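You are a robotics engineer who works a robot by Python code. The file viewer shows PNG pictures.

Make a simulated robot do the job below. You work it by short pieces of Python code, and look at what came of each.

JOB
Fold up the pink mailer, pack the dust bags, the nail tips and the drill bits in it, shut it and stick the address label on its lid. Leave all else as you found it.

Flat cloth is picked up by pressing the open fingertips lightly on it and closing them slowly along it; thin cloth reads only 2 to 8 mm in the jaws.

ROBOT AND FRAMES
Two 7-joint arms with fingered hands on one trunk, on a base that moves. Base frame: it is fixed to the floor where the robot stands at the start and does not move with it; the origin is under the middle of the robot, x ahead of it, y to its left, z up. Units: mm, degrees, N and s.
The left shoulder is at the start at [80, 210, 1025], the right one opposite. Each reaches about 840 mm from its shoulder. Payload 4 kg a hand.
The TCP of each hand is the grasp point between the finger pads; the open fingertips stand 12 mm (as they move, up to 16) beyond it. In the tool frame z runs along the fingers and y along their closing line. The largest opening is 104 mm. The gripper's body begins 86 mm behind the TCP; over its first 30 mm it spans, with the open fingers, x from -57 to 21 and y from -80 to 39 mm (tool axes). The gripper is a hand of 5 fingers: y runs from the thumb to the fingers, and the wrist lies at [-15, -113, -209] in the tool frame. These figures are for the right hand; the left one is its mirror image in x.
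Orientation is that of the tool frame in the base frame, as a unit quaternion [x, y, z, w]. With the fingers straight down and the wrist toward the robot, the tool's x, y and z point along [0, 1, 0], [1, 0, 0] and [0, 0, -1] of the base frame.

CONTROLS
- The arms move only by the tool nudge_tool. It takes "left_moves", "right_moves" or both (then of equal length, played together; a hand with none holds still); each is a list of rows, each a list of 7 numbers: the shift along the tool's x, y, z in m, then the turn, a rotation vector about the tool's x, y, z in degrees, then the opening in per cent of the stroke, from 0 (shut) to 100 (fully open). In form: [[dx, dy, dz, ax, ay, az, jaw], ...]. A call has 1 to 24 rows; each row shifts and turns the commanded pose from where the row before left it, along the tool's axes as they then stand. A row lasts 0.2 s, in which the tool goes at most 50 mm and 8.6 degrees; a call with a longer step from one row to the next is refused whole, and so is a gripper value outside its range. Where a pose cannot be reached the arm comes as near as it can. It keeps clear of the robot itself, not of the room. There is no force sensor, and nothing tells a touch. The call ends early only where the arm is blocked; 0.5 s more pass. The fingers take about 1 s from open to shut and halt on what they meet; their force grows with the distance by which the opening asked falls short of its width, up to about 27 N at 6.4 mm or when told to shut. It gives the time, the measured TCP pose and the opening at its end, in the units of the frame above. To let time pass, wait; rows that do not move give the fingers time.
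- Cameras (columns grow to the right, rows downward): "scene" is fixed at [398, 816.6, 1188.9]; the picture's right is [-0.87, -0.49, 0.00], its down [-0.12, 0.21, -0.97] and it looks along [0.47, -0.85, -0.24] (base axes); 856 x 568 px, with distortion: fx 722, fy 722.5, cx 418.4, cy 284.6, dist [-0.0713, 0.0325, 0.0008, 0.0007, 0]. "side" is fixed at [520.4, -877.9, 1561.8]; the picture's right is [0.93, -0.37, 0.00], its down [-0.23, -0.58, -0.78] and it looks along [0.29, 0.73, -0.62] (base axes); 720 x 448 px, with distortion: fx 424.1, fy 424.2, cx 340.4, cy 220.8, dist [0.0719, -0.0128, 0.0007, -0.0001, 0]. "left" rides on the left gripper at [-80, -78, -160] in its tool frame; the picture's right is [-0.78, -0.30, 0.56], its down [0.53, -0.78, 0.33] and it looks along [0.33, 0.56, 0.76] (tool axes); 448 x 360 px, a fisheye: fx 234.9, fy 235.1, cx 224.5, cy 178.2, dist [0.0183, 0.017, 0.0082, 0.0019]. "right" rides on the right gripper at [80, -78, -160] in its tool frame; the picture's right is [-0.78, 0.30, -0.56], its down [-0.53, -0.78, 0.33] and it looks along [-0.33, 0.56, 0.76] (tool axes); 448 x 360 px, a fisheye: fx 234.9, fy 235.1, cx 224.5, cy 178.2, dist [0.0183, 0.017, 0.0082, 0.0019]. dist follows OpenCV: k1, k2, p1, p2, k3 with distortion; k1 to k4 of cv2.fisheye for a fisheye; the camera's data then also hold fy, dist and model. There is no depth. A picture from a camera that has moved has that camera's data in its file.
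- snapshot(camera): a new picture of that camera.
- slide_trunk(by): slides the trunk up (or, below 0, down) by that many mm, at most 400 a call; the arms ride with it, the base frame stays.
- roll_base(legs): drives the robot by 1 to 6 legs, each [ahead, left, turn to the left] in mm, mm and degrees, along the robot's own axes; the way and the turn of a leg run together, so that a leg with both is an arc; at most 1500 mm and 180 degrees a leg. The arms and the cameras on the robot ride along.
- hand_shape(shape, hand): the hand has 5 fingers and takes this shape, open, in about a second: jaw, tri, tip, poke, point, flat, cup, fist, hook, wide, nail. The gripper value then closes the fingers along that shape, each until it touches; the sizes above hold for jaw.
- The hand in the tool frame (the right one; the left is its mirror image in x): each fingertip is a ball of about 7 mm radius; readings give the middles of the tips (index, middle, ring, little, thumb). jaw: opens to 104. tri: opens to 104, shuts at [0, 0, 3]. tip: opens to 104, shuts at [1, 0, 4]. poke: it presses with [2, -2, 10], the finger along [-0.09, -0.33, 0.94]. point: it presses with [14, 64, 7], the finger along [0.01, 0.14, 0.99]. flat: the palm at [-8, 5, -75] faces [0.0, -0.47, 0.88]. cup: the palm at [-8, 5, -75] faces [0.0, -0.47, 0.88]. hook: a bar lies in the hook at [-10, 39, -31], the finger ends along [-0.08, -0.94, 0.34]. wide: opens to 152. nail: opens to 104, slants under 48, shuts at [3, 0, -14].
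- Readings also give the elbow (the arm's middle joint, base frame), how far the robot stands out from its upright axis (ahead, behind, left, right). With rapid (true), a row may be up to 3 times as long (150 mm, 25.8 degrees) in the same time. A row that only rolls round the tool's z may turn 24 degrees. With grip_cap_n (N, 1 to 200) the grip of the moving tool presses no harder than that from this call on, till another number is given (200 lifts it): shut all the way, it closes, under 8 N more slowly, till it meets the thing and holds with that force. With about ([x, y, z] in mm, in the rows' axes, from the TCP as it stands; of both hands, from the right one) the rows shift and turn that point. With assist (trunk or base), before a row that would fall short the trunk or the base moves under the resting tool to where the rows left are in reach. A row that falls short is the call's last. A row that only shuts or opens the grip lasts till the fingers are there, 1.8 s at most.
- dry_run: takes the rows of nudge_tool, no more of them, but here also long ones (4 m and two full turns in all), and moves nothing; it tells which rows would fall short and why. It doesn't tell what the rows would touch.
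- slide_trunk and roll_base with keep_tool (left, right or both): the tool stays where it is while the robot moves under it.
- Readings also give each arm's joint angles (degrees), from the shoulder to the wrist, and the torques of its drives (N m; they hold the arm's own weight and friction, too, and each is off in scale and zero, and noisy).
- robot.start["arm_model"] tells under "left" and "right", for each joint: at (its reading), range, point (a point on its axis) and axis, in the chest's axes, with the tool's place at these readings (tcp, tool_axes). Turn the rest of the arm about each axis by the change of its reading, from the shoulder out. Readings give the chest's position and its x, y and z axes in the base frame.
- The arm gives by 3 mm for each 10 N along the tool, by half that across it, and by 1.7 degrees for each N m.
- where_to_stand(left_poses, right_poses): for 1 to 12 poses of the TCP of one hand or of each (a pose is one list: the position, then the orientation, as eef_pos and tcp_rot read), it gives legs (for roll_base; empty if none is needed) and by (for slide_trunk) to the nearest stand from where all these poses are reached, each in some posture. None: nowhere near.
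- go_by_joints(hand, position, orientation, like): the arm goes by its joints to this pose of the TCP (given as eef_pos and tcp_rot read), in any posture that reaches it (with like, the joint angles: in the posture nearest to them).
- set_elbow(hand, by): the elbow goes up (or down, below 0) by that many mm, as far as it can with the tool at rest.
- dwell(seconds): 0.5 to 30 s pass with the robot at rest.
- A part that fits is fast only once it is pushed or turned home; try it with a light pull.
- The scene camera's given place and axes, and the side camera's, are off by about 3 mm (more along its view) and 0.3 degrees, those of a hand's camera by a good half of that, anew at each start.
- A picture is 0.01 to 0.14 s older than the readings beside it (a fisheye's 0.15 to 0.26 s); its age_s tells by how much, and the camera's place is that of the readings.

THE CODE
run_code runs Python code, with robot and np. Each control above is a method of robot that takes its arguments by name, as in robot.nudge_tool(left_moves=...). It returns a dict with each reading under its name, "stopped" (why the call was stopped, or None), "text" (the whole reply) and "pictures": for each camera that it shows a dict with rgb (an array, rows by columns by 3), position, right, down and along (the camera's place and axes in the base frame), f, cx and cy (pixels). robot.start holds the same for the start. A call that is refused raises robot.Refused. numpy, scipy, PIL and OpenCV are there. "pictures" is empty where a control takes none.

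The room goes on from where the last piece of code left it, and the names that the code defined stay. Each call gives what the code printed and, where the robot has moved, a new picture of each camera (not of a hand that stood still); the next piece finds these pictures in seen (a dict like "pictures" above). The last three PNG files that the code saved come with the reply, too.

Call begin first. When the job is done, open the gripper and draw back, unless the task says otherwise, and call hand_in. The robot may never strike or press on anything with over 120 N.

Request:
begin()

```text
The code runs in /workdir/runs/start0.
clock: 0.0
left_eef_pos: [480.6, 348.7, 1079.3]
left_tcp_rot: [0.707, 0.707, -0.001, -0.001]
left_opening: 103.6
left_shape: jaw
left_fingertips: [[-6.0, 58.0, 3.1], [12.0, 59.2, 3.8], [28.1, 59.4, -0.5], [43.8, 57.0, -18.1], [0.1, -58.7, 1.2]]
left_joint angles: [54.5, 94.4, -30.6, 84.6, 68.6, -115.4, 17.5]
left_joint torques: [0.12, 11.37, 3.31, -0.06, -0.21, 1.0, 0.03]
left_elbow: [247.5, 461.7, 1031.3]
right_eef_pos: [524.2, -119.6, 1056.0]
right_tcp_rot: [0.707, 0.707, -0.002, 0.0]
right_opening: 103.9
right_shape: jaw
right_fingertips: [[6.0, 58.1, 3.5], [-11.3, 59.0, 3.7], [-27.5, 58.9, 0.3], [-43.4, 57.5, -19.8], [-0.3, -58.8, 2.4]]
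right_joint angles: [22.5, 97.7, -43.7, 85.5, 57.8, -115.4, 45.4]
right_joint torques: [-0.11, 11.37, 3.36, -0.41, -0.43, 0.44, 0.06]
right_elbow: [351.8, -338.0, 1053.3]
trunk travel left (down, up): [-400.0, 440.0]
robot x, y, heading: [1.8, -3.4, -0.2]
stands out: [600.0, 270.0, 532.0, 413.0]
chest position: [2.8, 0.3, 1024.2]
chest axes: [[1.0, 0.0, -0.0028], [0.0, 1.0, -0.0007], [0.0028, 0.0007, 1.0]]
at 0 s; pictures: scene, right, left, side
```

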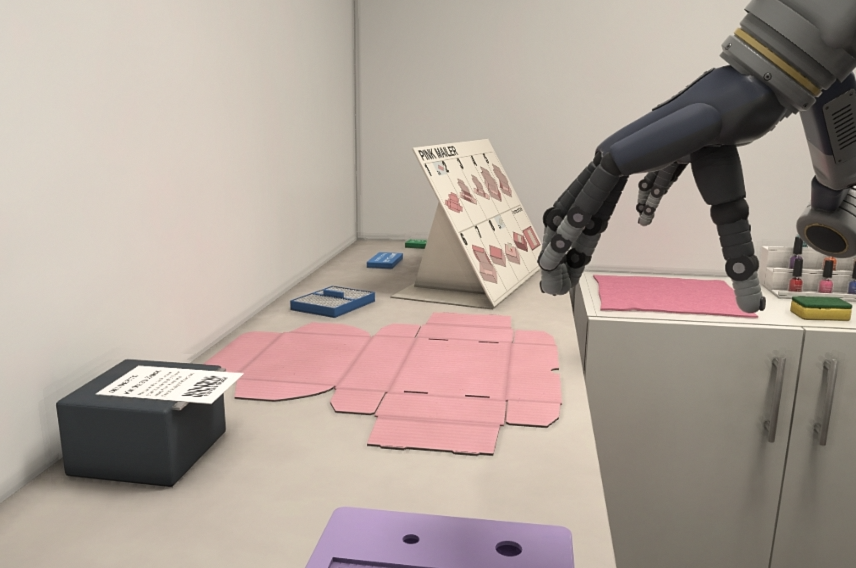

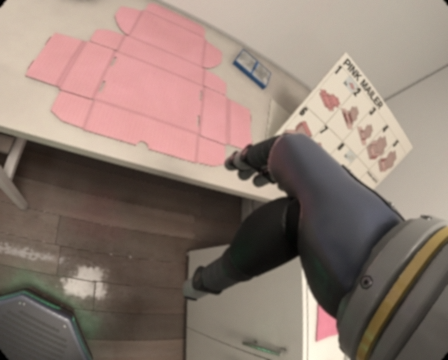

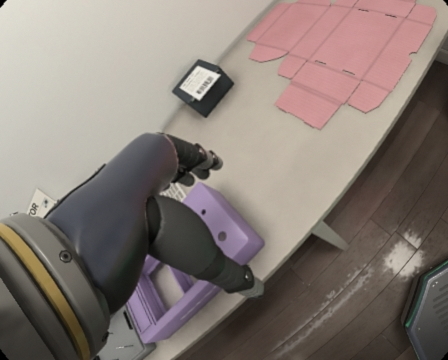

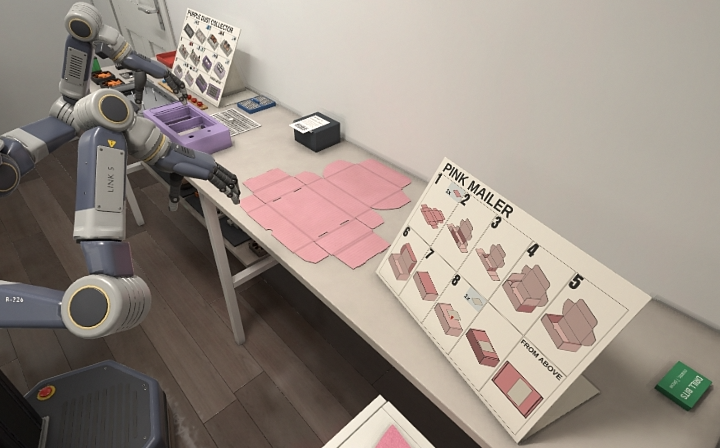

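```python
from PIL import Image
import cv2, os
print(os.getcwd())
print(robot.start.keys())
P=robot.start['pictures']
for k,v in P.items():
    print(k,{a:(b if a!='rgb' else b.shape) for a,b in v.items()})
    Image.fromarray(v['rgb']).save(f'start_{k}.png')
def crop(img,box,s,name):
    im=Image.fromarray(img).crop(box)
    im=im.resize((int(im.width*s),int(im.height*s)),Image.LANCZOS); im.save(name)
crop(P['side']['rgb'],(370,150,660,448),4,'a.png')
crop(P['side']['rgb'],(200,90,440,290),5,'b.png')
crop(P['scene']['rgb'],(180,220,600,480),3,'c.png')
print(robot.start['arm_model'])
print(robot.start['text'])
```

```text
/workdir/runs/start0
dict_keys(['stopped', 'text', 'clock', 'left_eef_pos', 'left_tcp_rot', 'left_opening', 'left_shape', 'left_fingertips', 'left_joint angles', 'left_joint torques', 'left_elbow', 'right_eef_pos', 'right_tcp_rot', 'right_opening', 'right_shape', 'right_fingertips', 'right_joint angles', 'right_joint torques', 'right_elbow', 'trunk travel left (down, up)', 'robot x, y, heading', 'stands out', 'chest position', 'chest axes', 'pictures', 'arm_model'])
scene {'position': array([ 398. ,  816.6, 1188.9]), 'right': array([-0.8743, -0.4854,  0.    ]), 'down': array([-0.115 ,  0.2071, -0.9715]), 'along': array([ 0.4716, -0.8494, -0.2369]), 'f': 722.0, 'cx': 418.4, 'cy': 284.6, 'fy': 722.5, 'dist': array([-0.0713,  0.0325,  0.0008,  0.0007,  0.    ]), 'model': 'radial', 'age_s': 0.096, 'rgb': (568, 856, 3)}
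right {'position': array([ 444.8,  -40.5, 1215.8]), 'right': array([ 0.2962, -0.7753,  0.5578]), 'down': array([-0.7771, -0.5352, -0.3311]), 'along': array([ 0.5552, -0.3354, -0.7611]), 'f': 234.9, 'cx': 224.5, 'cy': 178.2, 'fy': 235.1, 'dist': array([0.0183, 0.017 , 0.0082, 0.0019]), 'model': 'fisheye', 'age_s': 0.208, 'rgb': (360, 448, 3)}
left {'position': array([ 403.2,  269.3, 1239.3]), 'right': array([-0.2964, -0.7767, -0.5559]), 'down': array([-0.7767,  0.5347, -0.3329]), 'along': array([ 0.5558,  0.3331, -0.7617]), 'f': 234.9, 'cx': 224.5, 'cy': 178.2, 'fy': 235.1, 'dist': array([0.0183, 0.017 , 0.0082, 0.0019]), 'model': 'fisheye', 'age_s': 0.252, 'rgb': (360, 448, 3)}
side {'position': array([ 520.4, -877.9, 1561.8]), 'right': array([ 0.9295, -0.3689,  0.    ]), 'down': array([-0.2296, -0.5785, -0.7827]), 'along': array([ 0.2888,  0.7275, -0.6224]), 'f': 424.1, 'cx': 340.4, 'cy': 220.8, 'fy': 424.2, 'dist': array([ 0.0719, -0.0128,  0.0007, -0.0001,  0.    ]), 'model': 'radial', 'age_s': 0.081, 'rgb': (448, 720, 3)}
{'left': {'at': [54.53, 94.39, -30.6, 84.63, 68.6, -115.38, 17.48], 'range': [[-107.0, 107.0], [-66.0, 124.0], [-147.0, 147.0], [2.0, 147.0], [-164.0, 164.0], [-115.0, 115.0], [-172.0, 172.0]], 'point': [[76.9, 209.2, 70.5], [77.1, 209.3, 0.5], [129.1, 282.4, 7.5], [243.1, 459.9, 6.9], [273.2, 416.9, 89.7], [360.2, 361.4, 265.7], [402.6, 361.5, 210.0]], 'axis': [[-0.0028, -0.0007, 1.0], [0.8144, -0.5803, 0.0019], [-0.5784, -0.812, -0.0787], [0.725, -0.4674, -0.5058], [-0.4264, 0.2721, -0.8626], [-0.239, -0.9537, -0.1827], [-0.6055, -0.0007, 0.7959]], 'slides': [False, False, False, False, False, False, False], 'tcp': [474.7, 346.6, 57.0], 'tool_axes': [[-0.0001, 1.0, 0.0008], [1.0, 0.0001, 0.0046], [0.0046, 0.0008, -1.0]]}, 'right': {'at': [22.53, 97.69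, -43.69, 85.51, 57.85, -115.43, 45.4], 'range': [[-107.0, 107.0], [-66.0, 124.0], [-147.0, 147.0], [2.0, 147.0], [-164.0, 164.0], [-115.0, 115.0], [-172.0, 172.0]], 'point': [[76.9, -210.8, 70.2], [77.1, -210.7, 0.2], [159.4, -244.9, 12.4], [348.1, -338.2, 26.7], [353.6, -267.8, 94.8], [403.5, -136.7, 242.9], [445.9, -136.7, 187.1]], 'axis': [[0.0028, 0.0007, -1.0], [-0.3832, -0.9236, -0.0017], [0.915, -0.3799, 0.1361], [-0.3644, -0.6329, 0.6831], [0.2445, 0.6428, 0.726], [0.5668, -0.7022, 0.4309], [0.6055, 0.0005, -0.7958]], 'slides': [False, False, False, False, False, False, False], 'tcp': [517.9, -121.6, 34.2], 'tool_axes': [[-0.0003, 1.0, 0.0004], [1.0, 0.0003, 0.0046], [0.0046, 0.0004, -1.0]]}}
clock: 0.0
left_eef_pos: [480.6, 348.7, 1079.3]
left_tcp_rot: [0.707, 0.707, -0.001, -0.001]
left_opening: 103.6
left_shape: jaw
left_fingertips: [[-6.0, 58.0, 3.1], [12.0, 59.2, 3.8], [28.1, 59.4, -0.5], [43.8, 57.0, -18.1], [0.1, -58.7, 1.2]]
left_joint angles: [54.5, 94.4, -30.6, 84.6, 68.6, -115.4, 17.5]
left_joint torques: [0.12, 11.37, 3.31, -0.06, -0.21, 1.0, 0.03]
left_elbow: [247.5, 461.7, 1031.3]
right_eef_pos: [524.2, -119.6, 1056.0]
right_tcp_rot: [0.707, 0.707, -0.002, 0.0]
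right_opening: 103.9
right_shape: jaw
right_fingertips: [[6.0, 58.1, 3.5], [-11.3, 59.0, 3.7], [-27.5, 58.9, 0.3], [-43.4, 57.5, -19.8], [-0.3, -58.8, 2.4]]
right_joint angles: [22.5, 97.7, -43.7, 85.5, 57.8, -115.4, 45.4]
right_joint torques: [-0.11, 11.37, 3.36, -0.41, -0.43, 0.44, 0.06]
right_elbow: [351.8, -338.0, 1053.3]
trunk travel left (down, up): [-400.0, 440.0]
robot x, y, heading: [1.8, -3.4, -0.2]
stands out: [600.0, 270.0, 532.0, 413.0]
chest position: [2.8, 0.3, 1024.2]
chest axes: [[1.0, 0.0, -0.0028], [0.0, 1.0, -0.0007], [0.0028, 0.0007, 1.0]]
at 0 s; pictures: a.png, b.png, c.png
```

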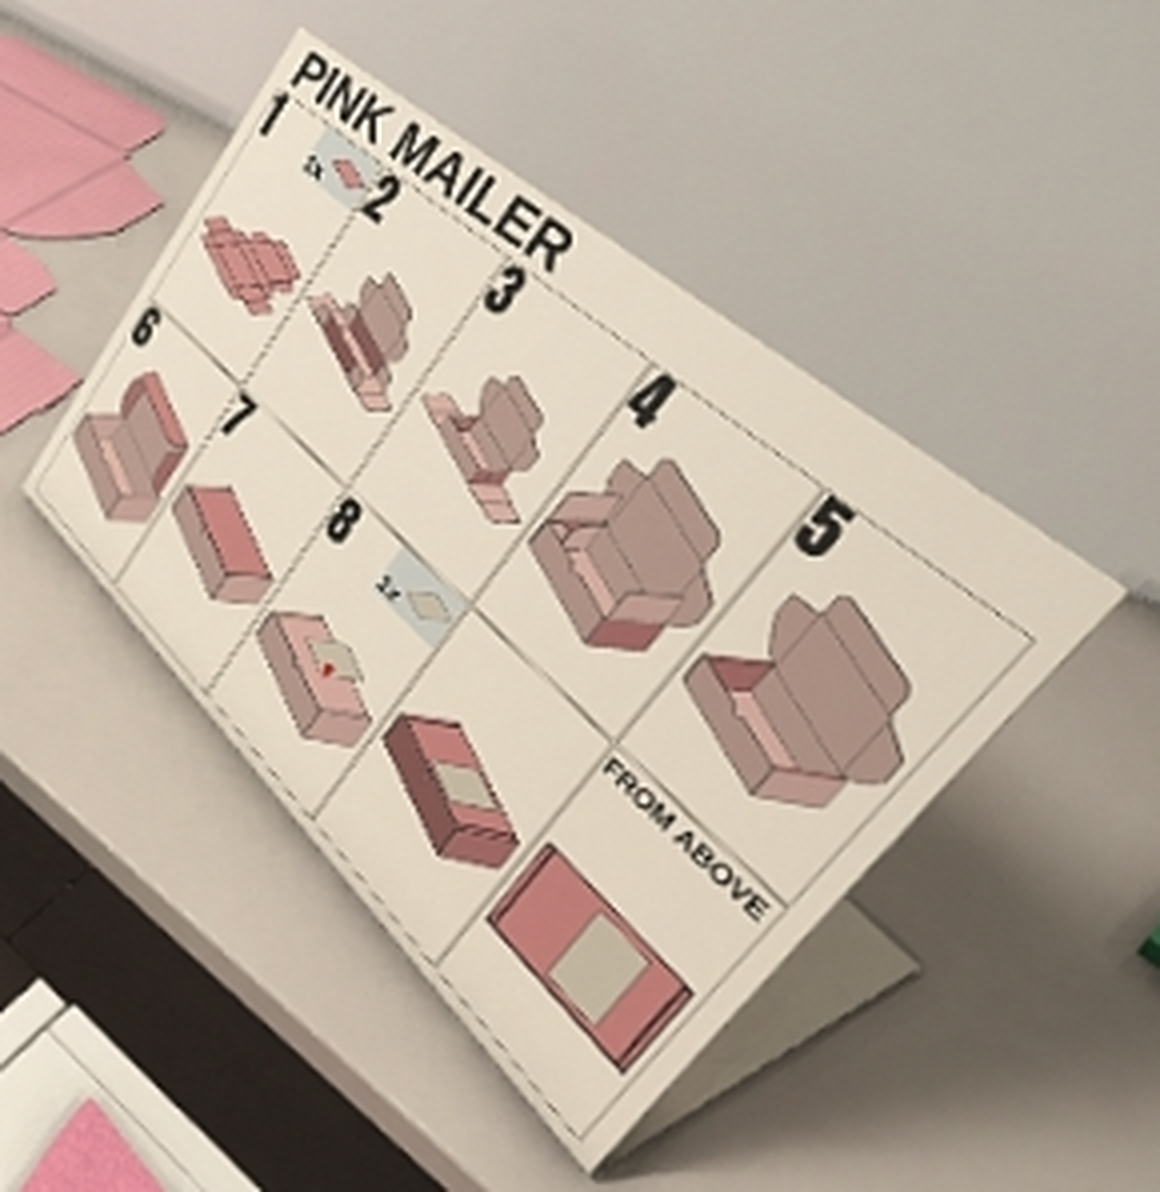

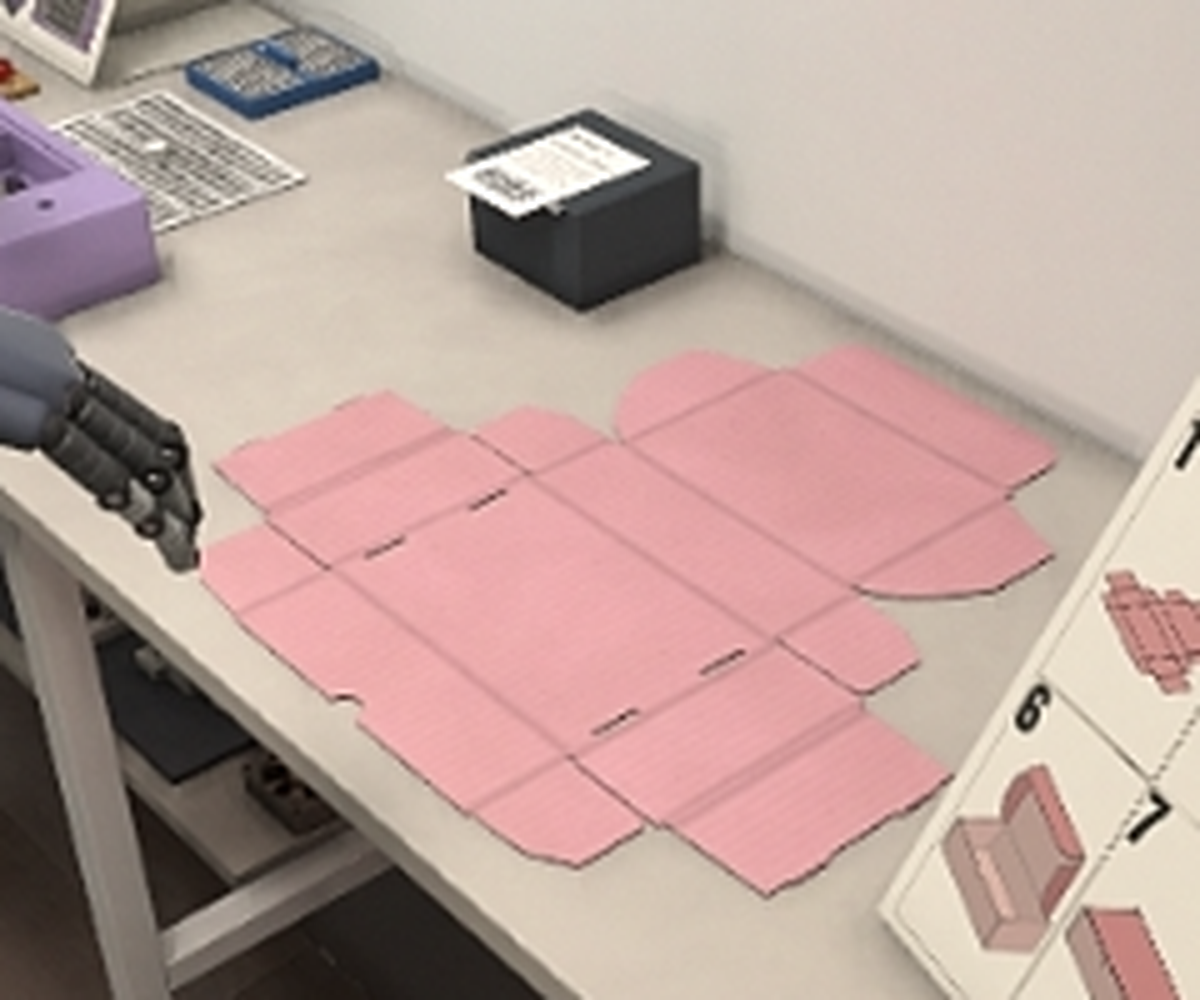

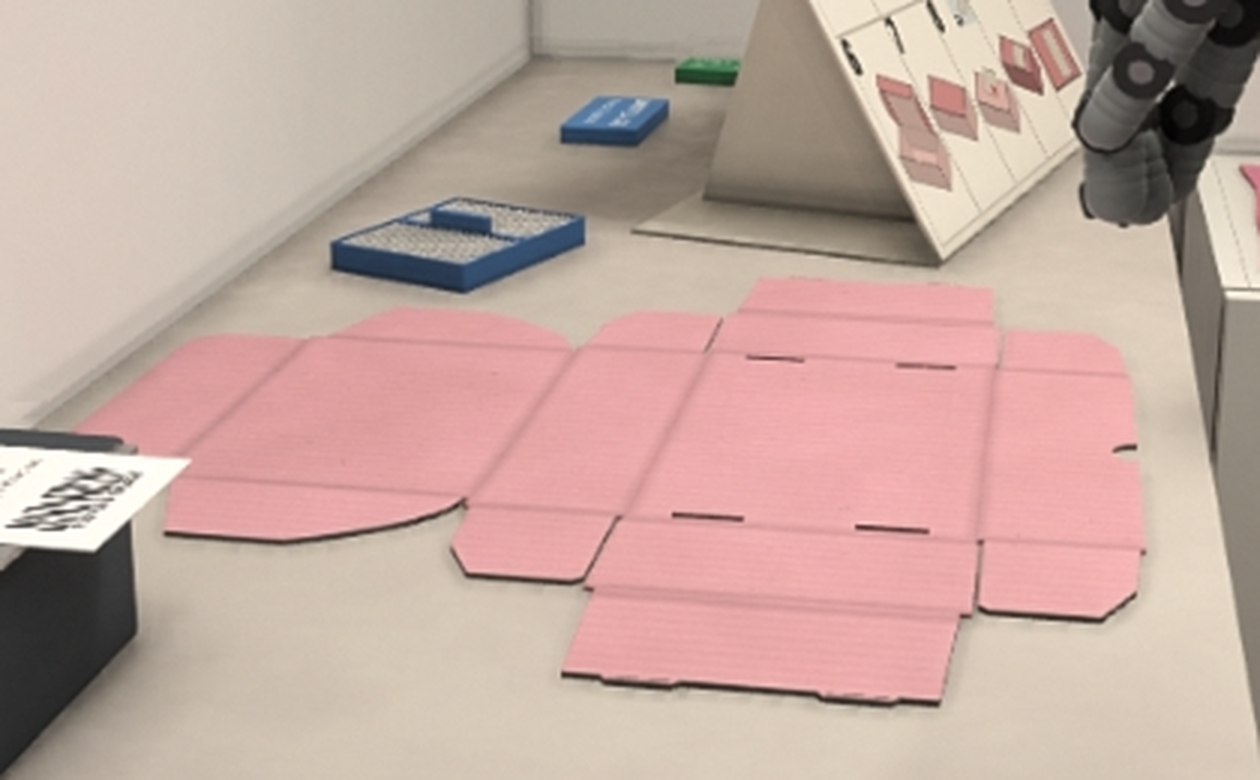

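```python
from scipy.spatial.transform import Rotation as Rot
from scipy.optimize import least_squares
def camR(c):
    R=np.array([c['right'],c['down'],c['along']],float)
    u,s,vt=np.linalg.svd(R); return u@vt
def camK(c): return np.array([[c['f'],0,c['cx']],[0,c.get('fy',c['f']),c['cy']],[0,0,1.]])
def proj(c,X):
    X=np.atleast_2d(np.array(X,float)); Y=(X-c['position'])@camR(c).T
    if c['model']=='fisheye':
        r=np.hypot(Y[:,0],Y[:,1])+1e-9; th=np.arctan2(r,Y[:,2]); k=c['dist']
        td=th*(1+k[0]*th**2+k[1]*th**4+k[2]*th**6+k[3]*th**8)
        x=Y[:,0]/r*td; y=Y[:,1]/r*td
    else:
        a=Y[:,0]/Y[:,2]; b=Y[:,1]/Y[:,2]; r2=a*a+b*b; k=c['dist']
        f=1+k[0]*r2+k[1]*r2**2+k[4]*r2**3
        x=a*f+2*k[2]*a*b+k[3]*(r2+2*a*a); y=b*f+k[2]*(r2+2*b*b)+2*k[3]*a*b
    return np.stack([x*c['f']+c['cx'],y*c['fy']+c['cy']],1)
def ray(c,uv):
    uv=np.array(uv,float).reshape(-1,1,2)
    if c['model']=='fisheye':
        x=(uv[:,0,0]-c['cx'])/c['f']; y=(uv[:,0,1]-c['cy'])/c['fy']; td=np.hypot(x,y)+1e-12; th=td.copy(); k=c['dist']
        for i in range(30):
            th=th-(th*(1+k[0]*th**2+k[1]*th**4+k[2]*th**6+k[3]*th**8)-td)/(1+3*k[0]*th**2+5*k[1]*th**4+7*k[2]*th**6+9*k[3]*th**8)
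        d=np.stack([x/td*np.sin(th),y/td*np.sin(th),np.cos(th)],1)
    else:
        n=cv2.undistortPoints(uv,camK(c),np.array(c['dist']))[:,0]
        d=np.c_[n,np.ones(len(n))]
    d=d@camR(c); return d/np.linalg.norm(d,axis=1)[:,None]
def onz(c,uv,z):
    d=ray(c,uv); t=(z-c['position'][2])/d[:,2]; return (c['position']+d*t[:,None]).squeeze()
def tri(*obs):
    A=np.zeros((3,3)); b=np.zeros(3); L=[]
    for c,uv in obs:
        d=ray(c,uv)[0]; M=np.eye(3)-np.outer(d,d); A+=M; b+=M@c['position']; L.append((M,c['position']))
    X=np.linalg.solve(A,b); return X.round(1),[round(float(np.linalg.norm(M@(X-p))),1) for M,p in L]
np.set_printoptions(suppress=True,precision=1,linewidth=160)
sc,sd=P['scene'],P['side']
def S(u,v): return (sc,(180+(u+.5)/3-.5,220+(v+.5)/3-.5))
def D(u,v): return (sd,(200+(u+.5)/5-.5,90+(v+.5)/5-.5))
for n,a,b in [('BL back',(620,517),(530,472)),('BL front',(980,541),(330,568)),('BR front',(1000,367),(570,757)),('BR back',(707,351),(777,638)),('Lflap back',(562,673),(388,391)),('Lflap front',(942,702),(215,467)),('Rflap front',(993,289),(768,893)),('Rflap back',(759,278),(951,776)),('lid L hinge',(465,499),(622,440)),('lid R hinge',(572,348),(853,586))]:
    print(n,tri(S(*a),D(*b)))
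```

```text
BL back (array([814.8, 140.4, 864.2]), [2.0, 2.0])
BL front (array([682.6,  91.2, 862.8]), [2.6, 2.6])
BR front (array([ 755.1, -110.1,  863.1]), [2.5, 2.5])
BR back (array([888.3, -60.6, 864.3]), [2.1, 2.1])
Lflap back (array([761.7, 263.4, 862.5]), [2.5, 2.5])
Lflap front (array([643.9, 218.1, 861.2]), [2.3, 2.3])
Rflap front (array([ 809.3, -234.6,  862.8]), [2.1, 2.1])
Rflap back (array([ 927.4, -190.8,  862.3]), [3.7, 3.7])
lid L hinge (array([878.4, 154.8, 863.8]), [2.6, 2.6])
lid R hinge (array([946.9, -31.7, 864. ]), [3.1, 3.1])
at 0 s; pictures: none, as the robot has not moved
```

```python
def ortho(c,z,x0,x1,y0,y1,s=1.0,name=None,grid=50,T=None):
    # image: up = +x, left = +y
    H=int((x1-x0)*s); W=int((y1-y0)*s)
    xs=x1-(np.arange(H)+.5)/s; ys=y1-(np.arange(W)+.5)/s
    X,Y=np.meshgrid(xs,ys,indexing='ij'); pts=np.stack([X.ravel(),Y.ravel(),np.full(X.size,float(z))],1)
    if T is not None: pts=T(pts)
    uv=proj(c,pts).astype(np.float32)
    bad=((pts-c['position'])@np.array(c['along']))<5; uv[bad]=-100
    im=cv2.remap(c['rgb'],uv[:,0].reshape(H,W),uv[:,1].reshape(H,W),cv2.INTER_CUBIC)
    if grid:
        for x in np.arange(np.ceil(x0/grid)*grid,x1,grid):
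            r=int((x1-x)*s); cv2.putText(im,str(int(x)),(2,r),0,0.4,(0,0,255),1)
            for y in np.arange(np.ceil(y0/grid)*grid,y1,grid):
                cv2.drawMarker(im,(int((y1-y)*s),r),(0,0,255),cv2.MARKER_CROSS,5,1)
        for y in np.arange(np.ceil(y0/grid)*grid,y1,grid):
            cv2.putText(im,str(int(y)),(int((y1-y)*s)-10,12),0,0.4,(0,0,255),1)
    if name: Image.fromarray(im).save(name)
    return im
ortho(sd,862,300,1500,-1000,1000,0.75,'a.png',100)
ortho(sc,862,300,1500,-1000,1000,0.75,'b.png',100)
ortho(sd,863,550,1200,-350,400,1.8,'c.png',50);
```

```text
at 0 s; pictures: a.png, b.png, c.png
```

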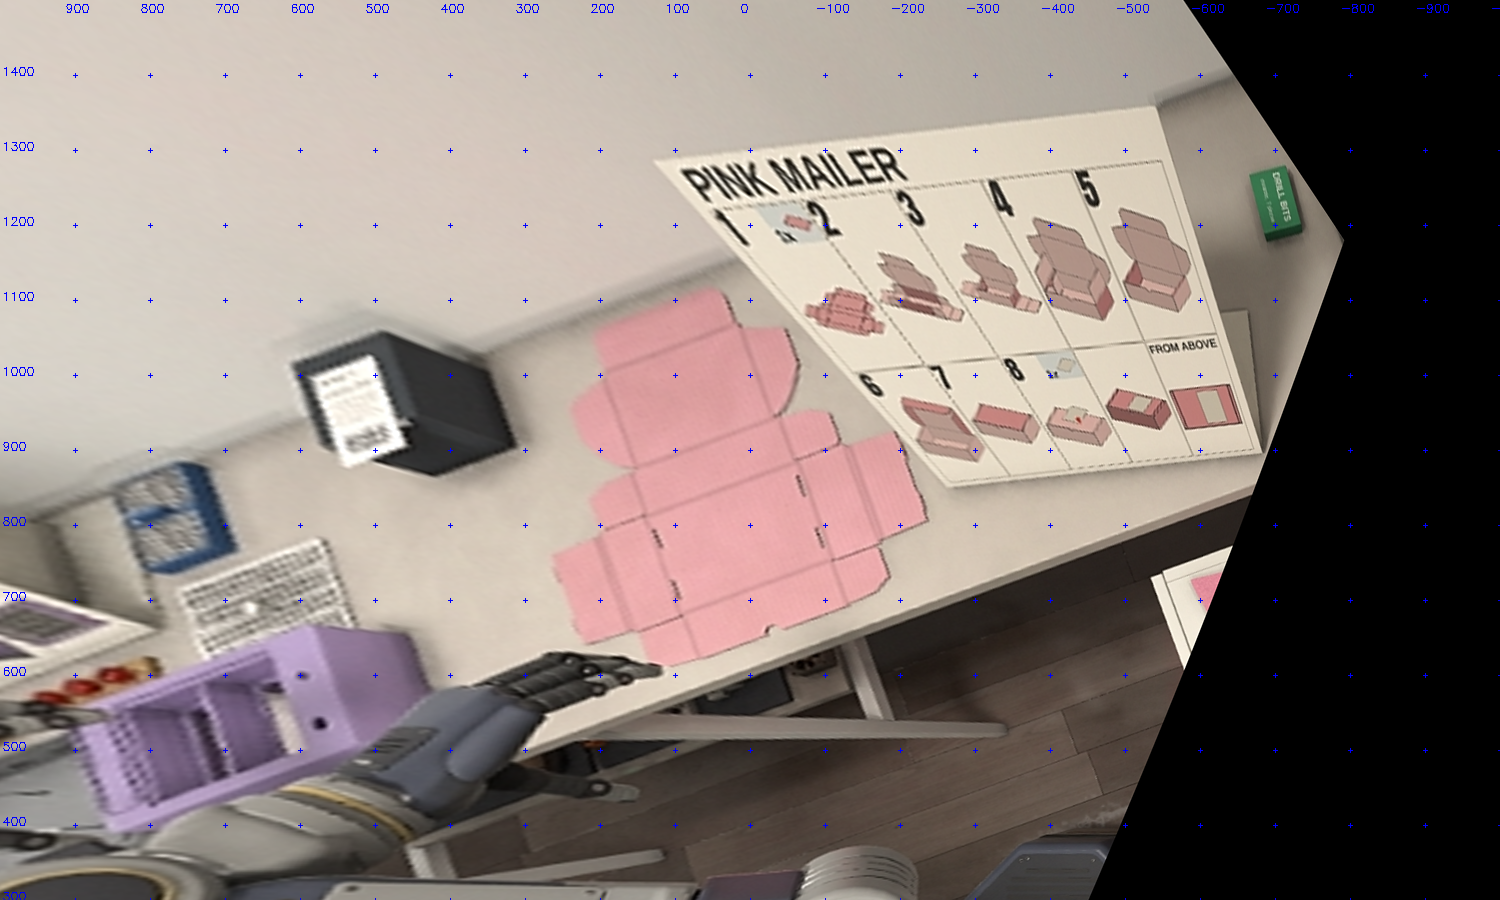

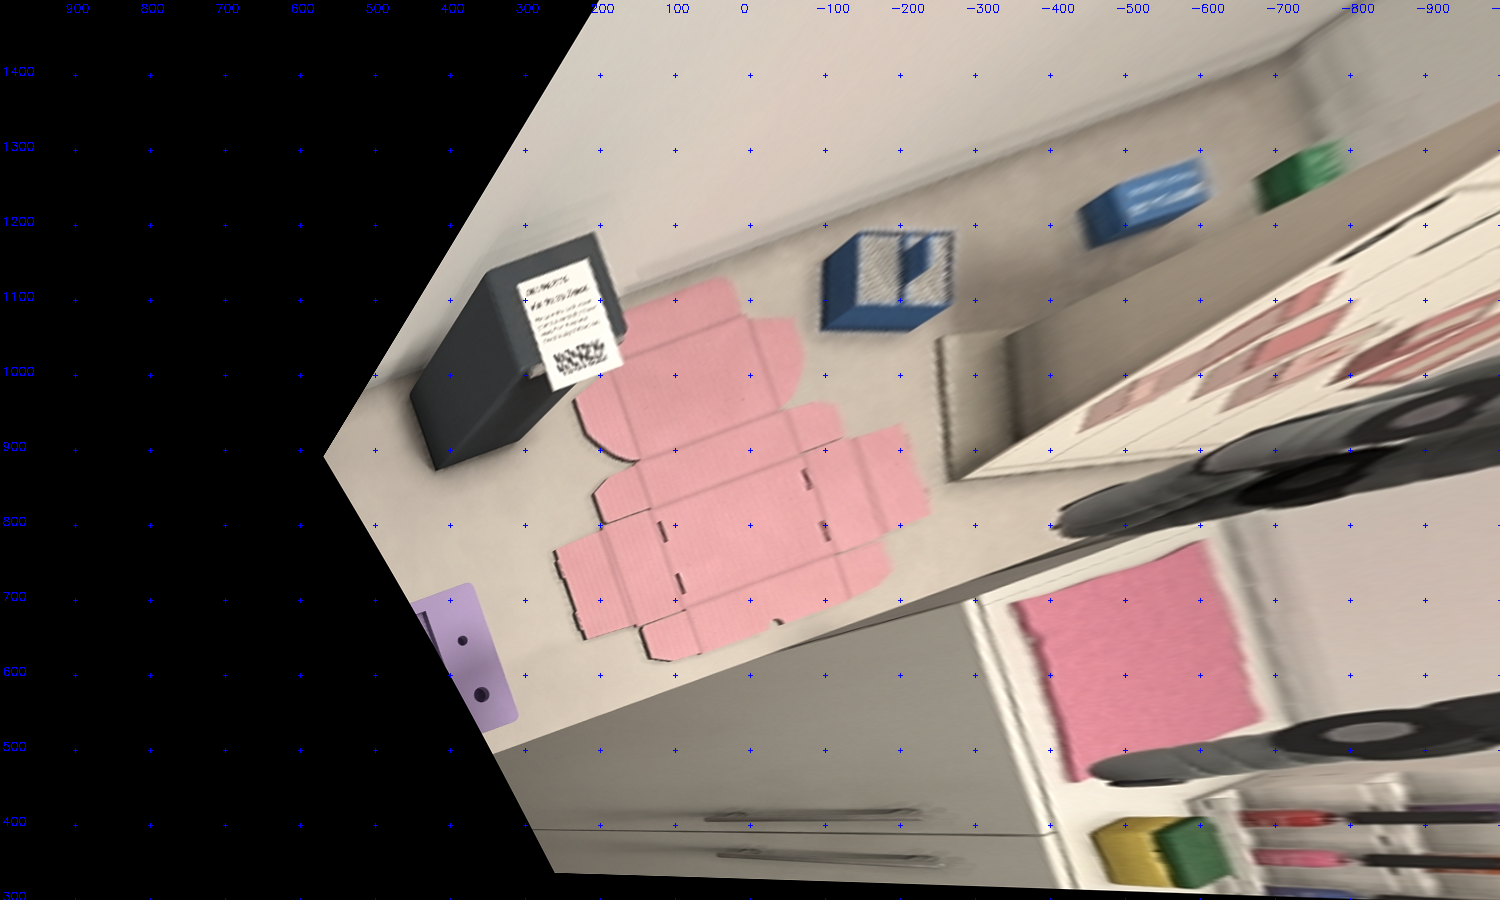

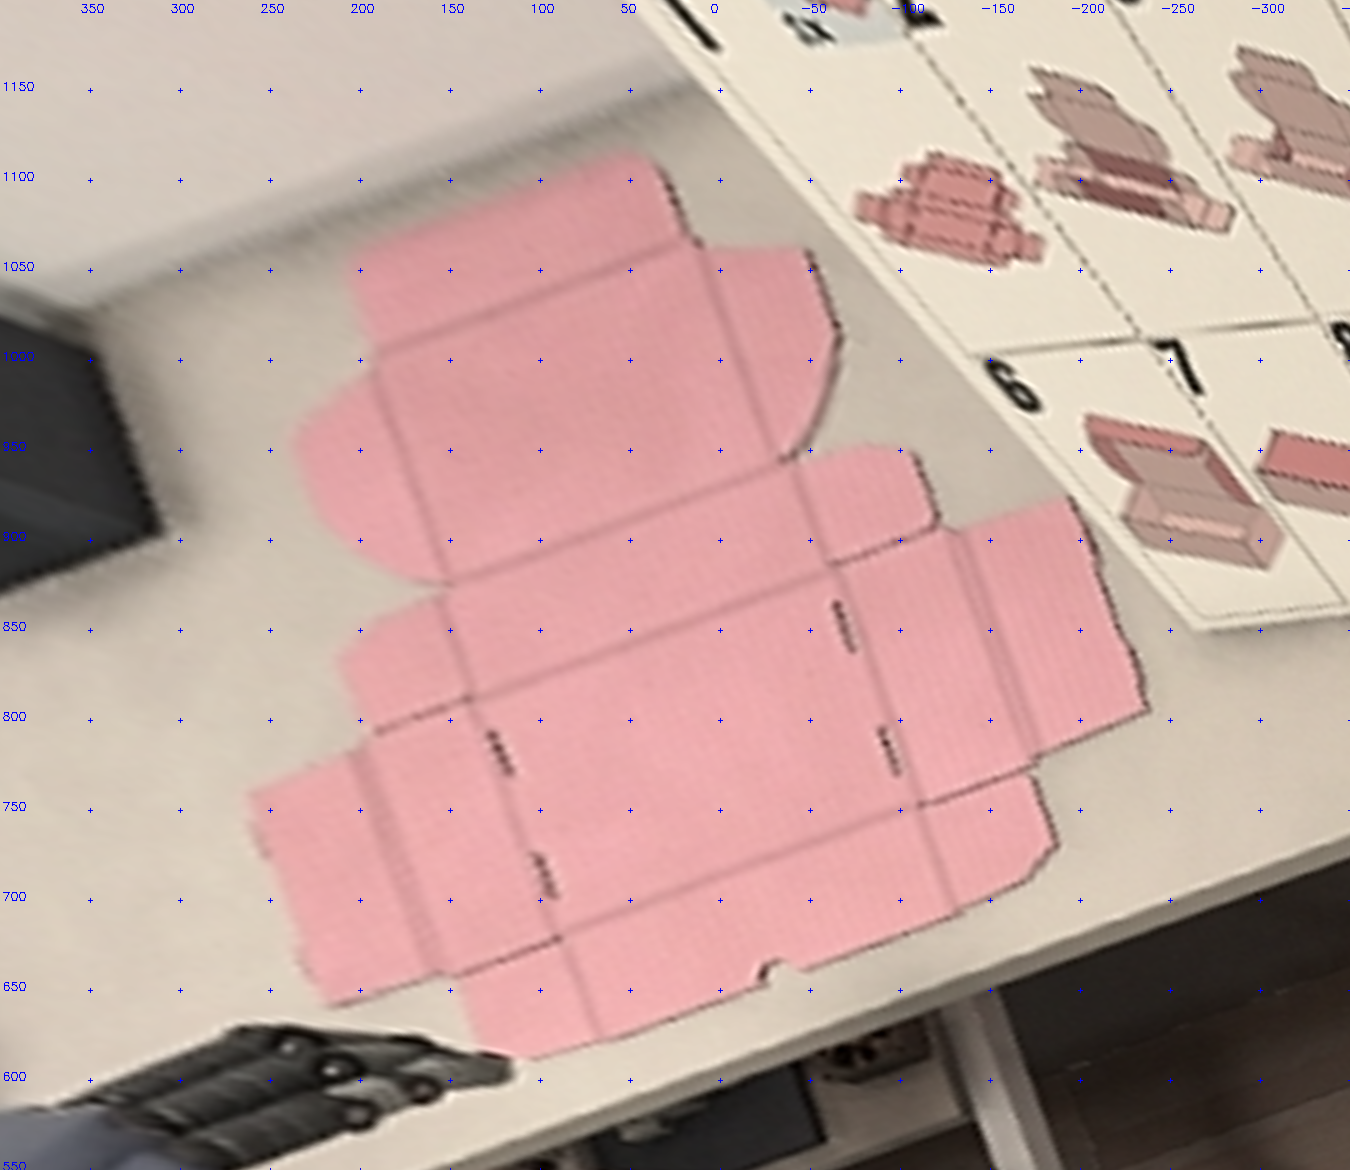

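```python
TH=np.radians(20.1); O=np.array([785.2,15.2,0.])
RT=Rot.from_euler('z',TH).as_matrix()
def t2b(p): return np.array(p,float)@RT.T+O
def b2t(p): return (np.array(p,float)-O)@RT
X,e=tri((sc,(587,317)),(sd,(381,395))); print('cab corner',X,e,b2t(X))
X,e=tri((sc,(414,147)),(sd,(445,157))); print('card top L',X,e,b2t(X))
X,e=tri((sc,(490,139)),(sd,(651,297))); print('card top R',X,e,b2t(X))
X,e=tri((sc,(493,308)),(sd,(376,272))); print('card bot L',X,e,b2t(X))
print('card bot R',b2t(onz(sd,(518,444),861)))
X,e=tri((sc,(415,241)),(sd,(684,383))); print('green',X,e,b2t(X))
print('blue',b2t(onz(sc,(385,258),875)), 'filter', b2t(onz(sc,(333,296),875)))
ortho(sd,862,-500,500,-900,900,0.8,'a.png',100,T=t2b)
ortho(P['right'],200,-500,800,-800,800,0.7,'b.png',100)
ortho(sd,200,-500,800,-800,800,0.7,'c.png',100);
```

```text
cab corner [ 755.6 -504.4  798.8] [4.8, 4.8] [-206.4 -477.8  798.8]
card top L [ 998.3 -251.1 1125.7] [1.6, 1.6] [ 108.6 -323.3 1125.7]
card top R [1042.2 -667.2 1125.4] [0.2, 0.2] [   6.8 -729.2 1125.4]
card bot L [ 853.4 -265.   862.7] [2.1, 2.1] [ -32.2 -286.6  862.7]
card bot R [-135.4 -695.9  861. ]
green [1240.6 -697.8  868.2] [9.9, 9.9] [ 182.6 -826.1  868.2]
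blue [ 220.9 -614.5  875. ] filter [ 244.5 -281.2  875. ]
at 0 s; pictures: a.png, b.png, c.png
```

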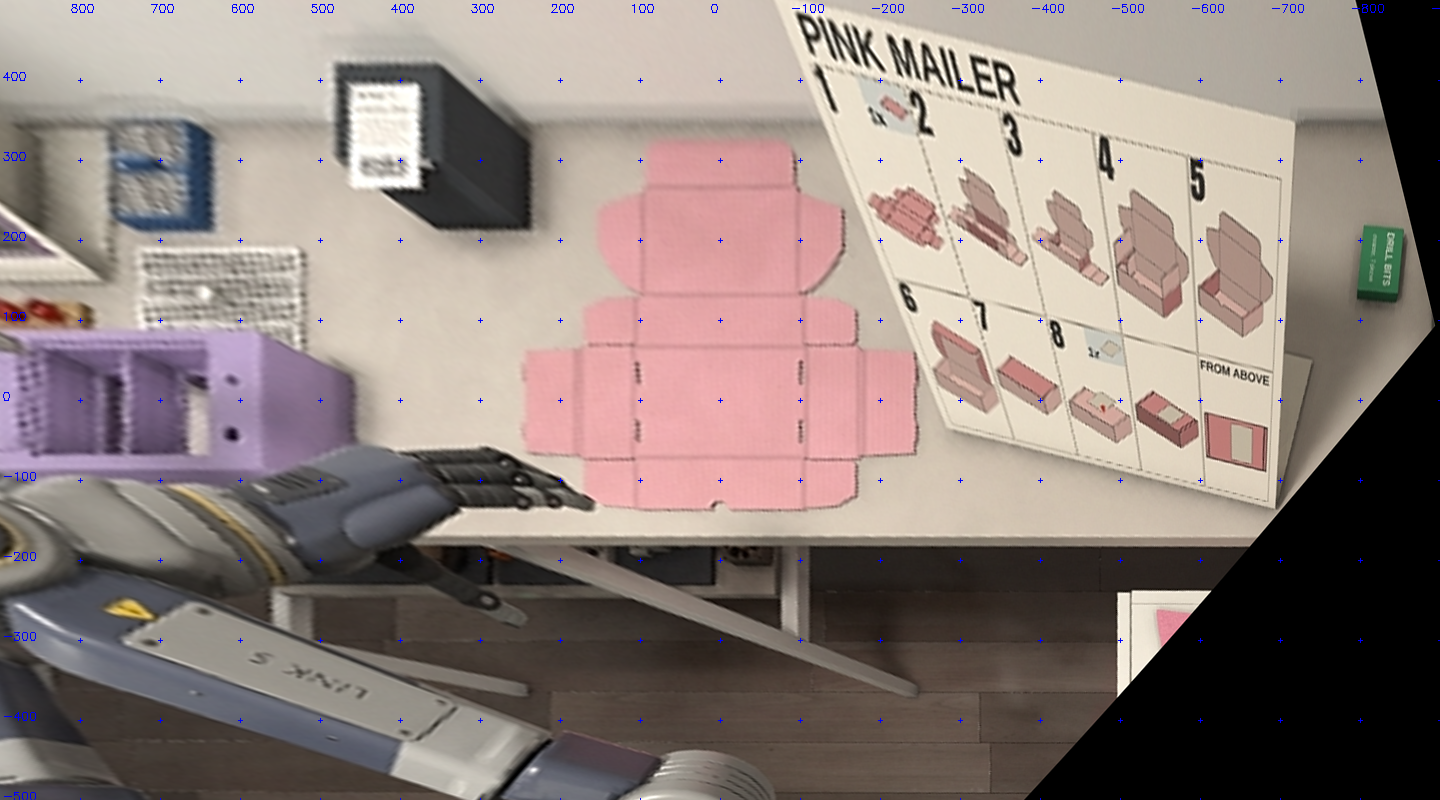

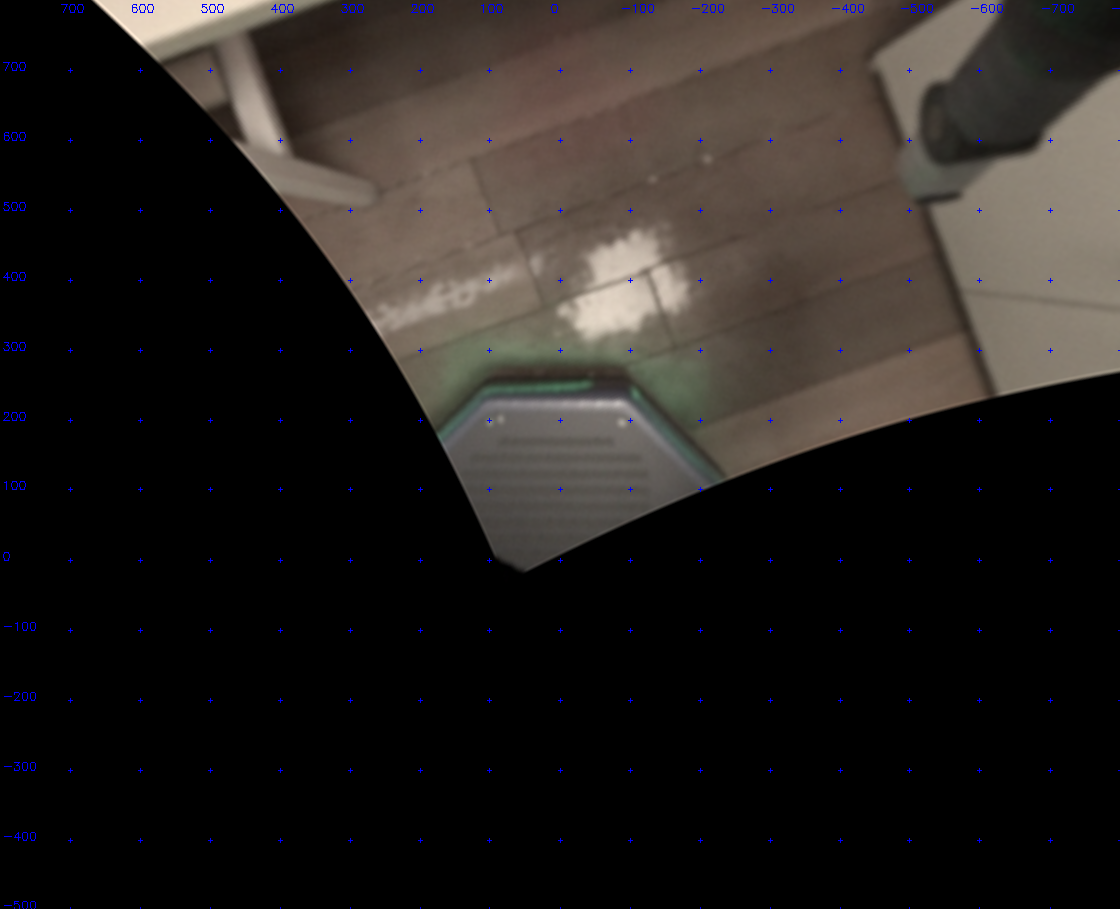

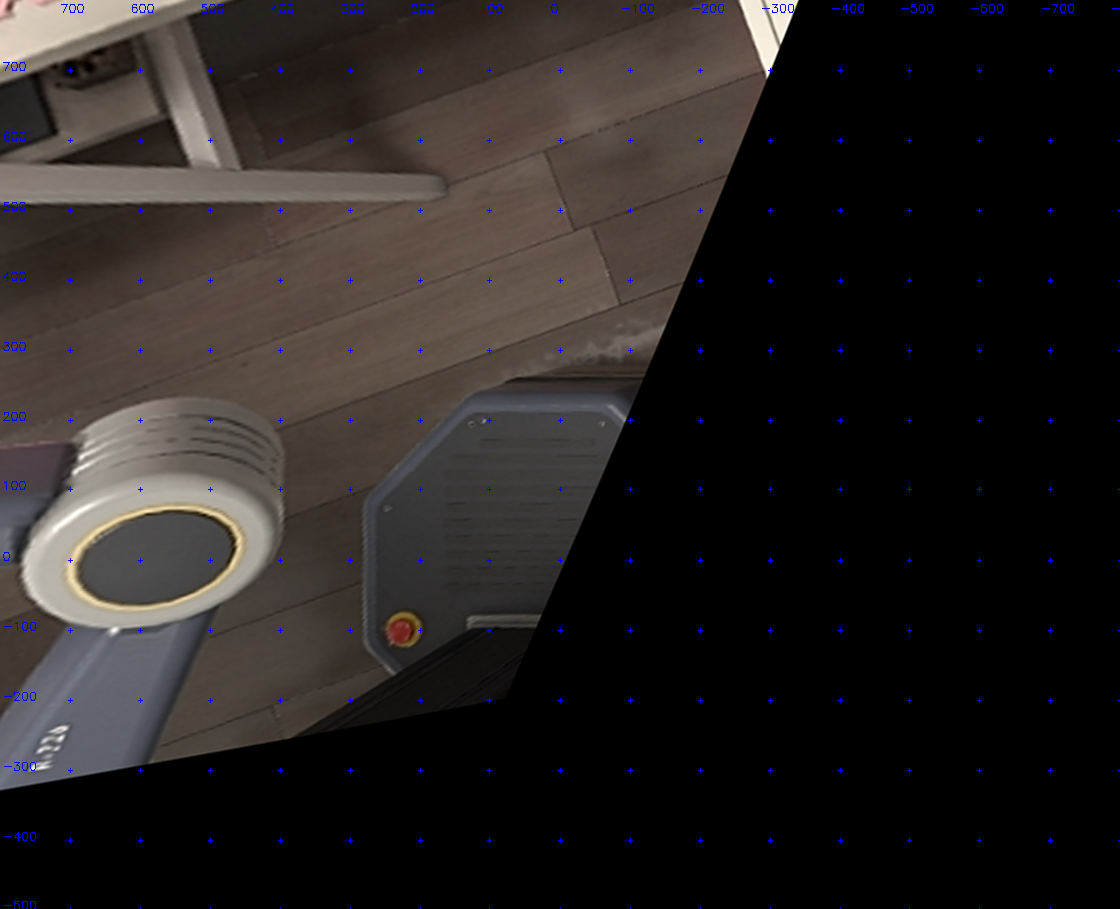

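```python
ST=dict(robot.start)
def upd(r):
    for k,v in r.items():
        if k not in('pictures',): ST[k]=v
    if r.get('stopped'): print('STOPPED:',r['stopped'])
    return r
def pose(h):
    return b2t(ST[h+'_eef_pos']), RT.T@Rot.from_quat(ST[h+'_tcp_rot']).as_matrix()
def base_t():
    x,y,a=ST['robot x, y, heading']; p=b2t([x,y,0]); return p[0],p[1],a-np.degrees(TH)
def drive(u,v,a=0,**k):
    u0,v0,a0=base_t(); c,s=np.cos(np.radians(a0)),np.sin(np.radians(a0))
    du,dv=u-u0,v-v0
    legs=[]
    if abs(a-a0)>0.5:
        legs.append([0,0,float(a-a0)]); c,s=np.cos(np.radians(a)),np.sin(np.radians(a))
    legs.append([float(c*du+s*dv),float(-s*du+c*dv),0])
    r=upd(robot.roll_base(legs=legs,**k)); print('base',np.round(base_t(),1)); return r
r=upd(robot.slide_trunk(by=200))
print(base_t())
r=drive(-640,0,0)
print(r['text'])
```

```text
(np.float64(-742.0785074102877), np.float64(251.7558516494101), np.float64(-20.3))
base [-636.9    6.3    0.1]
clock: 6.8
left_eef_pos: [512.5, 295.4, 1279.1]
left_tcp_rot: [0.57, 0.822, -0.001, -0.001]
left_opening: 103.6
left_shape: jaw
left_fingertips: [[-6.0, 58.0, 3.1], [12.0, 59.2, 3.8], [28.1, 59.4, -0.5], [43.8, 57.0, -18.1], [0.1, -58.7, 1.2]]
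left_joint angles: [54.3, 94.7, -30.3, 84.2, 68.5, -115.7, 17.3]
left_joint torques: [0.58, 11.64, 3.55, 0.06, -0.17, 0.9, 0.04]
left_elbow: [251.7, 317.8, 1228.9]
right_eef_pos: [718.4, -128.3, 1256.4]
right_tcp_rot: [0.57, 0.822, -0.001, 0.0]
right_opening: 103.9
right_shape: jaw
right_fingertips: [[6.0, 58.1, 3.5], [-11.3, 59.0, 3.7], [-27.5, 58.9, 0.3], [-43.4, 57.5, -19.8], [-0.3, -58.8, 2.4]]
right_joint angles: [22.4, 98.0, -43.5, 85.2, 57.9, -115.7, 45.2]
right_joint torques: [-0.42, 11.59, 3.68, -0.1, -0.37, 0.37, 0.1]
right_elbow: [631.0, -389.8, 1249.1]
trunk travel left (down, up): [-598.0, 242.0]
robot x, y, heading: [184.9, -197.8, 20.2]
stands out: [600.0, 270.0, 531.0, 412.0]
chest position: [187.1, -197.7, 1222.0]
chest axes: [[0.9369, 0.3495, -0.003], [-0.3495, 0.9369, -0.0003], [0.0027, 0.0013, 1.0]]
at 7 s; pictures: scene, right, left, side
```

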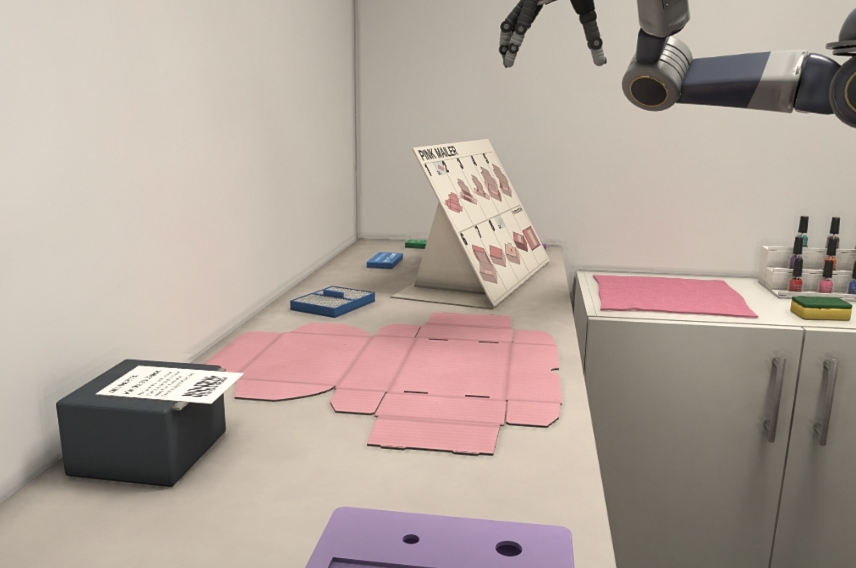

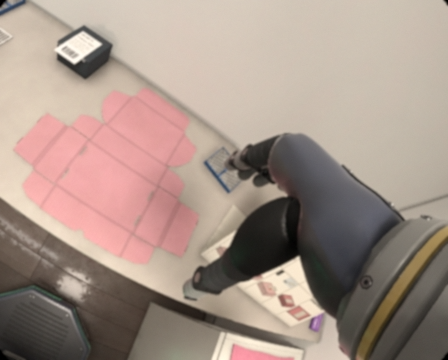

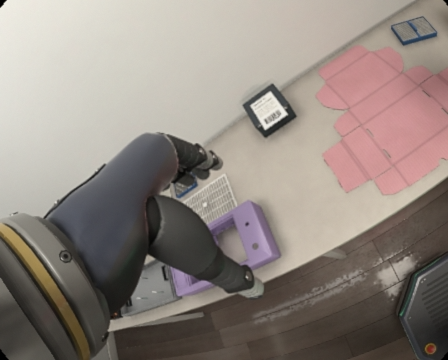

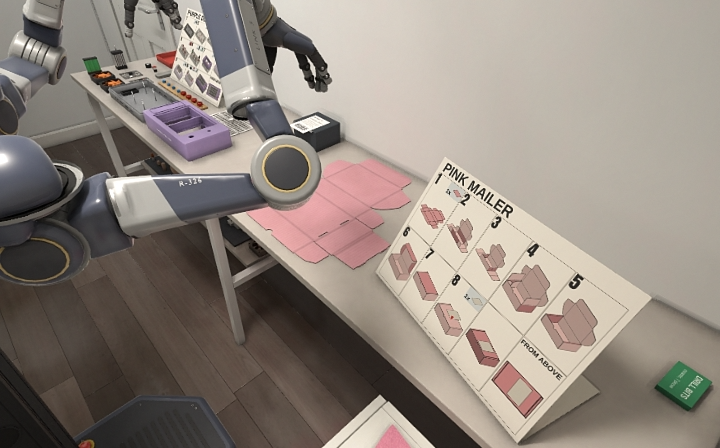

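```python
from scipy.spatial.transform import Slerp
RD=np.array([[0,1,0],[1,0,0],[0,0,-1.]]).T
def Rz(a): return Rot.from_euler('z',a,degrees=True).as_matrix()
def Ry(a): return Rot.from_euler('y',a,degrees=True).as_matrix()
def Rx(a): return Rot.from_euler('x',a,degrees=True).as_matrix()
def ori(yaw=0,pitch=0,roll=0):
    # pitch>0: fingers point forward (along tool y at yaw); roll about the horizontal forward axis (>0: fingers lean to the left)
    return Rz(yaw)@Rx(roll)@Ry(-pitch)@RD
CMD={}; JAW={'left':100,'right':100}
def sync(h=None):
    for k in ([h] if h else ['left','right']): CMD[k]=pose(k)
sync()
def seg_n(a,b,step,ang):
    d=np.linalg.norm(b[0]-a[0]); r=np.degrees(np.linalg.norm(Rot.from_matrix(a[1].T@b[1]).as_rotvec()))
    return max(1,int(np.ceil(d/step-1e-6)),int(np.ceil(r/ang-1e-6)))
def interp(a,b,t):
    rv=Rot.from_matrix(a[1].T@b[1]).as_rotvec()
    return (a[0]+(b[0]-a[0])*t, a[1]@Rot.from_rotvec(rv*t).as_matrix())
def row(a,b,j):
    return [float(x) for x in np.r_[a[1].T@(b[0]-a[0])/1000, np.degrees(Rot.from_matrix(a[1].T@b[1]).as_rotvec()), j]]
def build(L,R,step,ang):
    W={'left':L,'right':R}; hs=[h for h in W if W[h] is not None]
    for h in hs:
        if isinstance(W[h],tuple): W[h]=[W[h]]
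    n=max(len(W[h]) for h in hs)
    cur={h:CMD[h] for h in hs}; jw={h:JAW[h] for h in hs}; rows={h:[] for h in hs}; ps={h:[] for h in hs}
    for i in range(n):
        tg={};tj={}
        for h in hs:
            w=W[h][min(i,len(W[h])-1)]
            tg[h]=(cur[h][0] if w[0] is None else np.array(w[0],float), cur[h][1] if len(w)<2 or w[1] is None else w[1])
            tj[h]=jw[h] if len(w)<3 or w[2] is None else w[2]
        m=max(seg_n(cur[h],tg[h],step,ang) for h in hs)
        for h in hs:
            a=cur[h]
            for k in range(1,m+1):
                b=interp(cur[h],tg[h],k/m); j=jw[h]+(tj[h]-jw[h])*k/m
                rows[h].append(row(a,b,j)); ps[h].append((b,j)); a=b
            cur[h]=tg[h]; jw[h]=tj[h]
    return hs,rows,ps
def rep(hs=('left','right')):
    for h in hs:
        p,Rm=pose(h); e=np.degrees(Rot.from_matrix(Rm@CMD[h][1].T).as_rotvec())
        print(h,'pos',p,'err',p-CMD[h][0],'rot',e,'open',ST[h+'_opening'],'q',np.round(ST[h+'_joint angles']),'elb',b2t(ST[h+'_elbow']).round())
def mv(L=None,R=None,step=30,ang=7,quiet=False,**kw):
    hs,rows,ps=build(L,R,step,ang); N=len(rows[hs[0]]); r=None
    for i in range(0,N,24):
        r=upd(robot.nudge_tool(**{h+'_moves':rows[h][i:i+24] for h in hs},**kw))
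        for h in hs: CMD[h],JAW[h]=ps[h][min(i+23,N-1)]
        if r.get('stopped'):
            print(r['text'][:400]); rep(hs)
            for h in hs: sync(h)
            raise RuntimeError('stopped')
    if not quiet: rep(hs)
    return r
def dry(L=None,R=None):
    hs,rows,ps=build(L,R,1e4,170)
    r=robot.dry_run(**{h+'_moves':rows[h] for h in hs}); print(r['text']); return r
print(pose('left'),pose('right'))
dry(L=([-100,200,1100],ori(-20,20)),R=([-100,-120,1150],ori(10,20)));
```

```text
(array([-159.8,  356.9, 1279.1]), array([[-0.,  1., -0.],
       [ 1.,  0.,  0.],
       [ 0., -0., -1.]])) (array([-112. , -111.8, 1256.4]), array([[-0.,  1., -0.],
       [ 1.,  0., -0.],
       [-0., -0., -1.]]))
every row is in reach
left fingertips at the last pose, as now bent (base frame): [[677.0, 161.0, 1118.0], [679.0, 178.0, 1117.0], [678.0, 195.0, 1121.0], [669.0, 210.0, 1138.0], [567.0, 167.0, 1078.0]]
right fingertips at the last pose, as now bent (base frame): [[775.0, -100.0, 1167.0], [785.0, -114.0, 1167.0], [792.0, -130.0, 1171.0], [792.0, -147.0, 1188.0], [683.0, -161.0, 1128.0]]
at 7 s; pictures: scene, side
```

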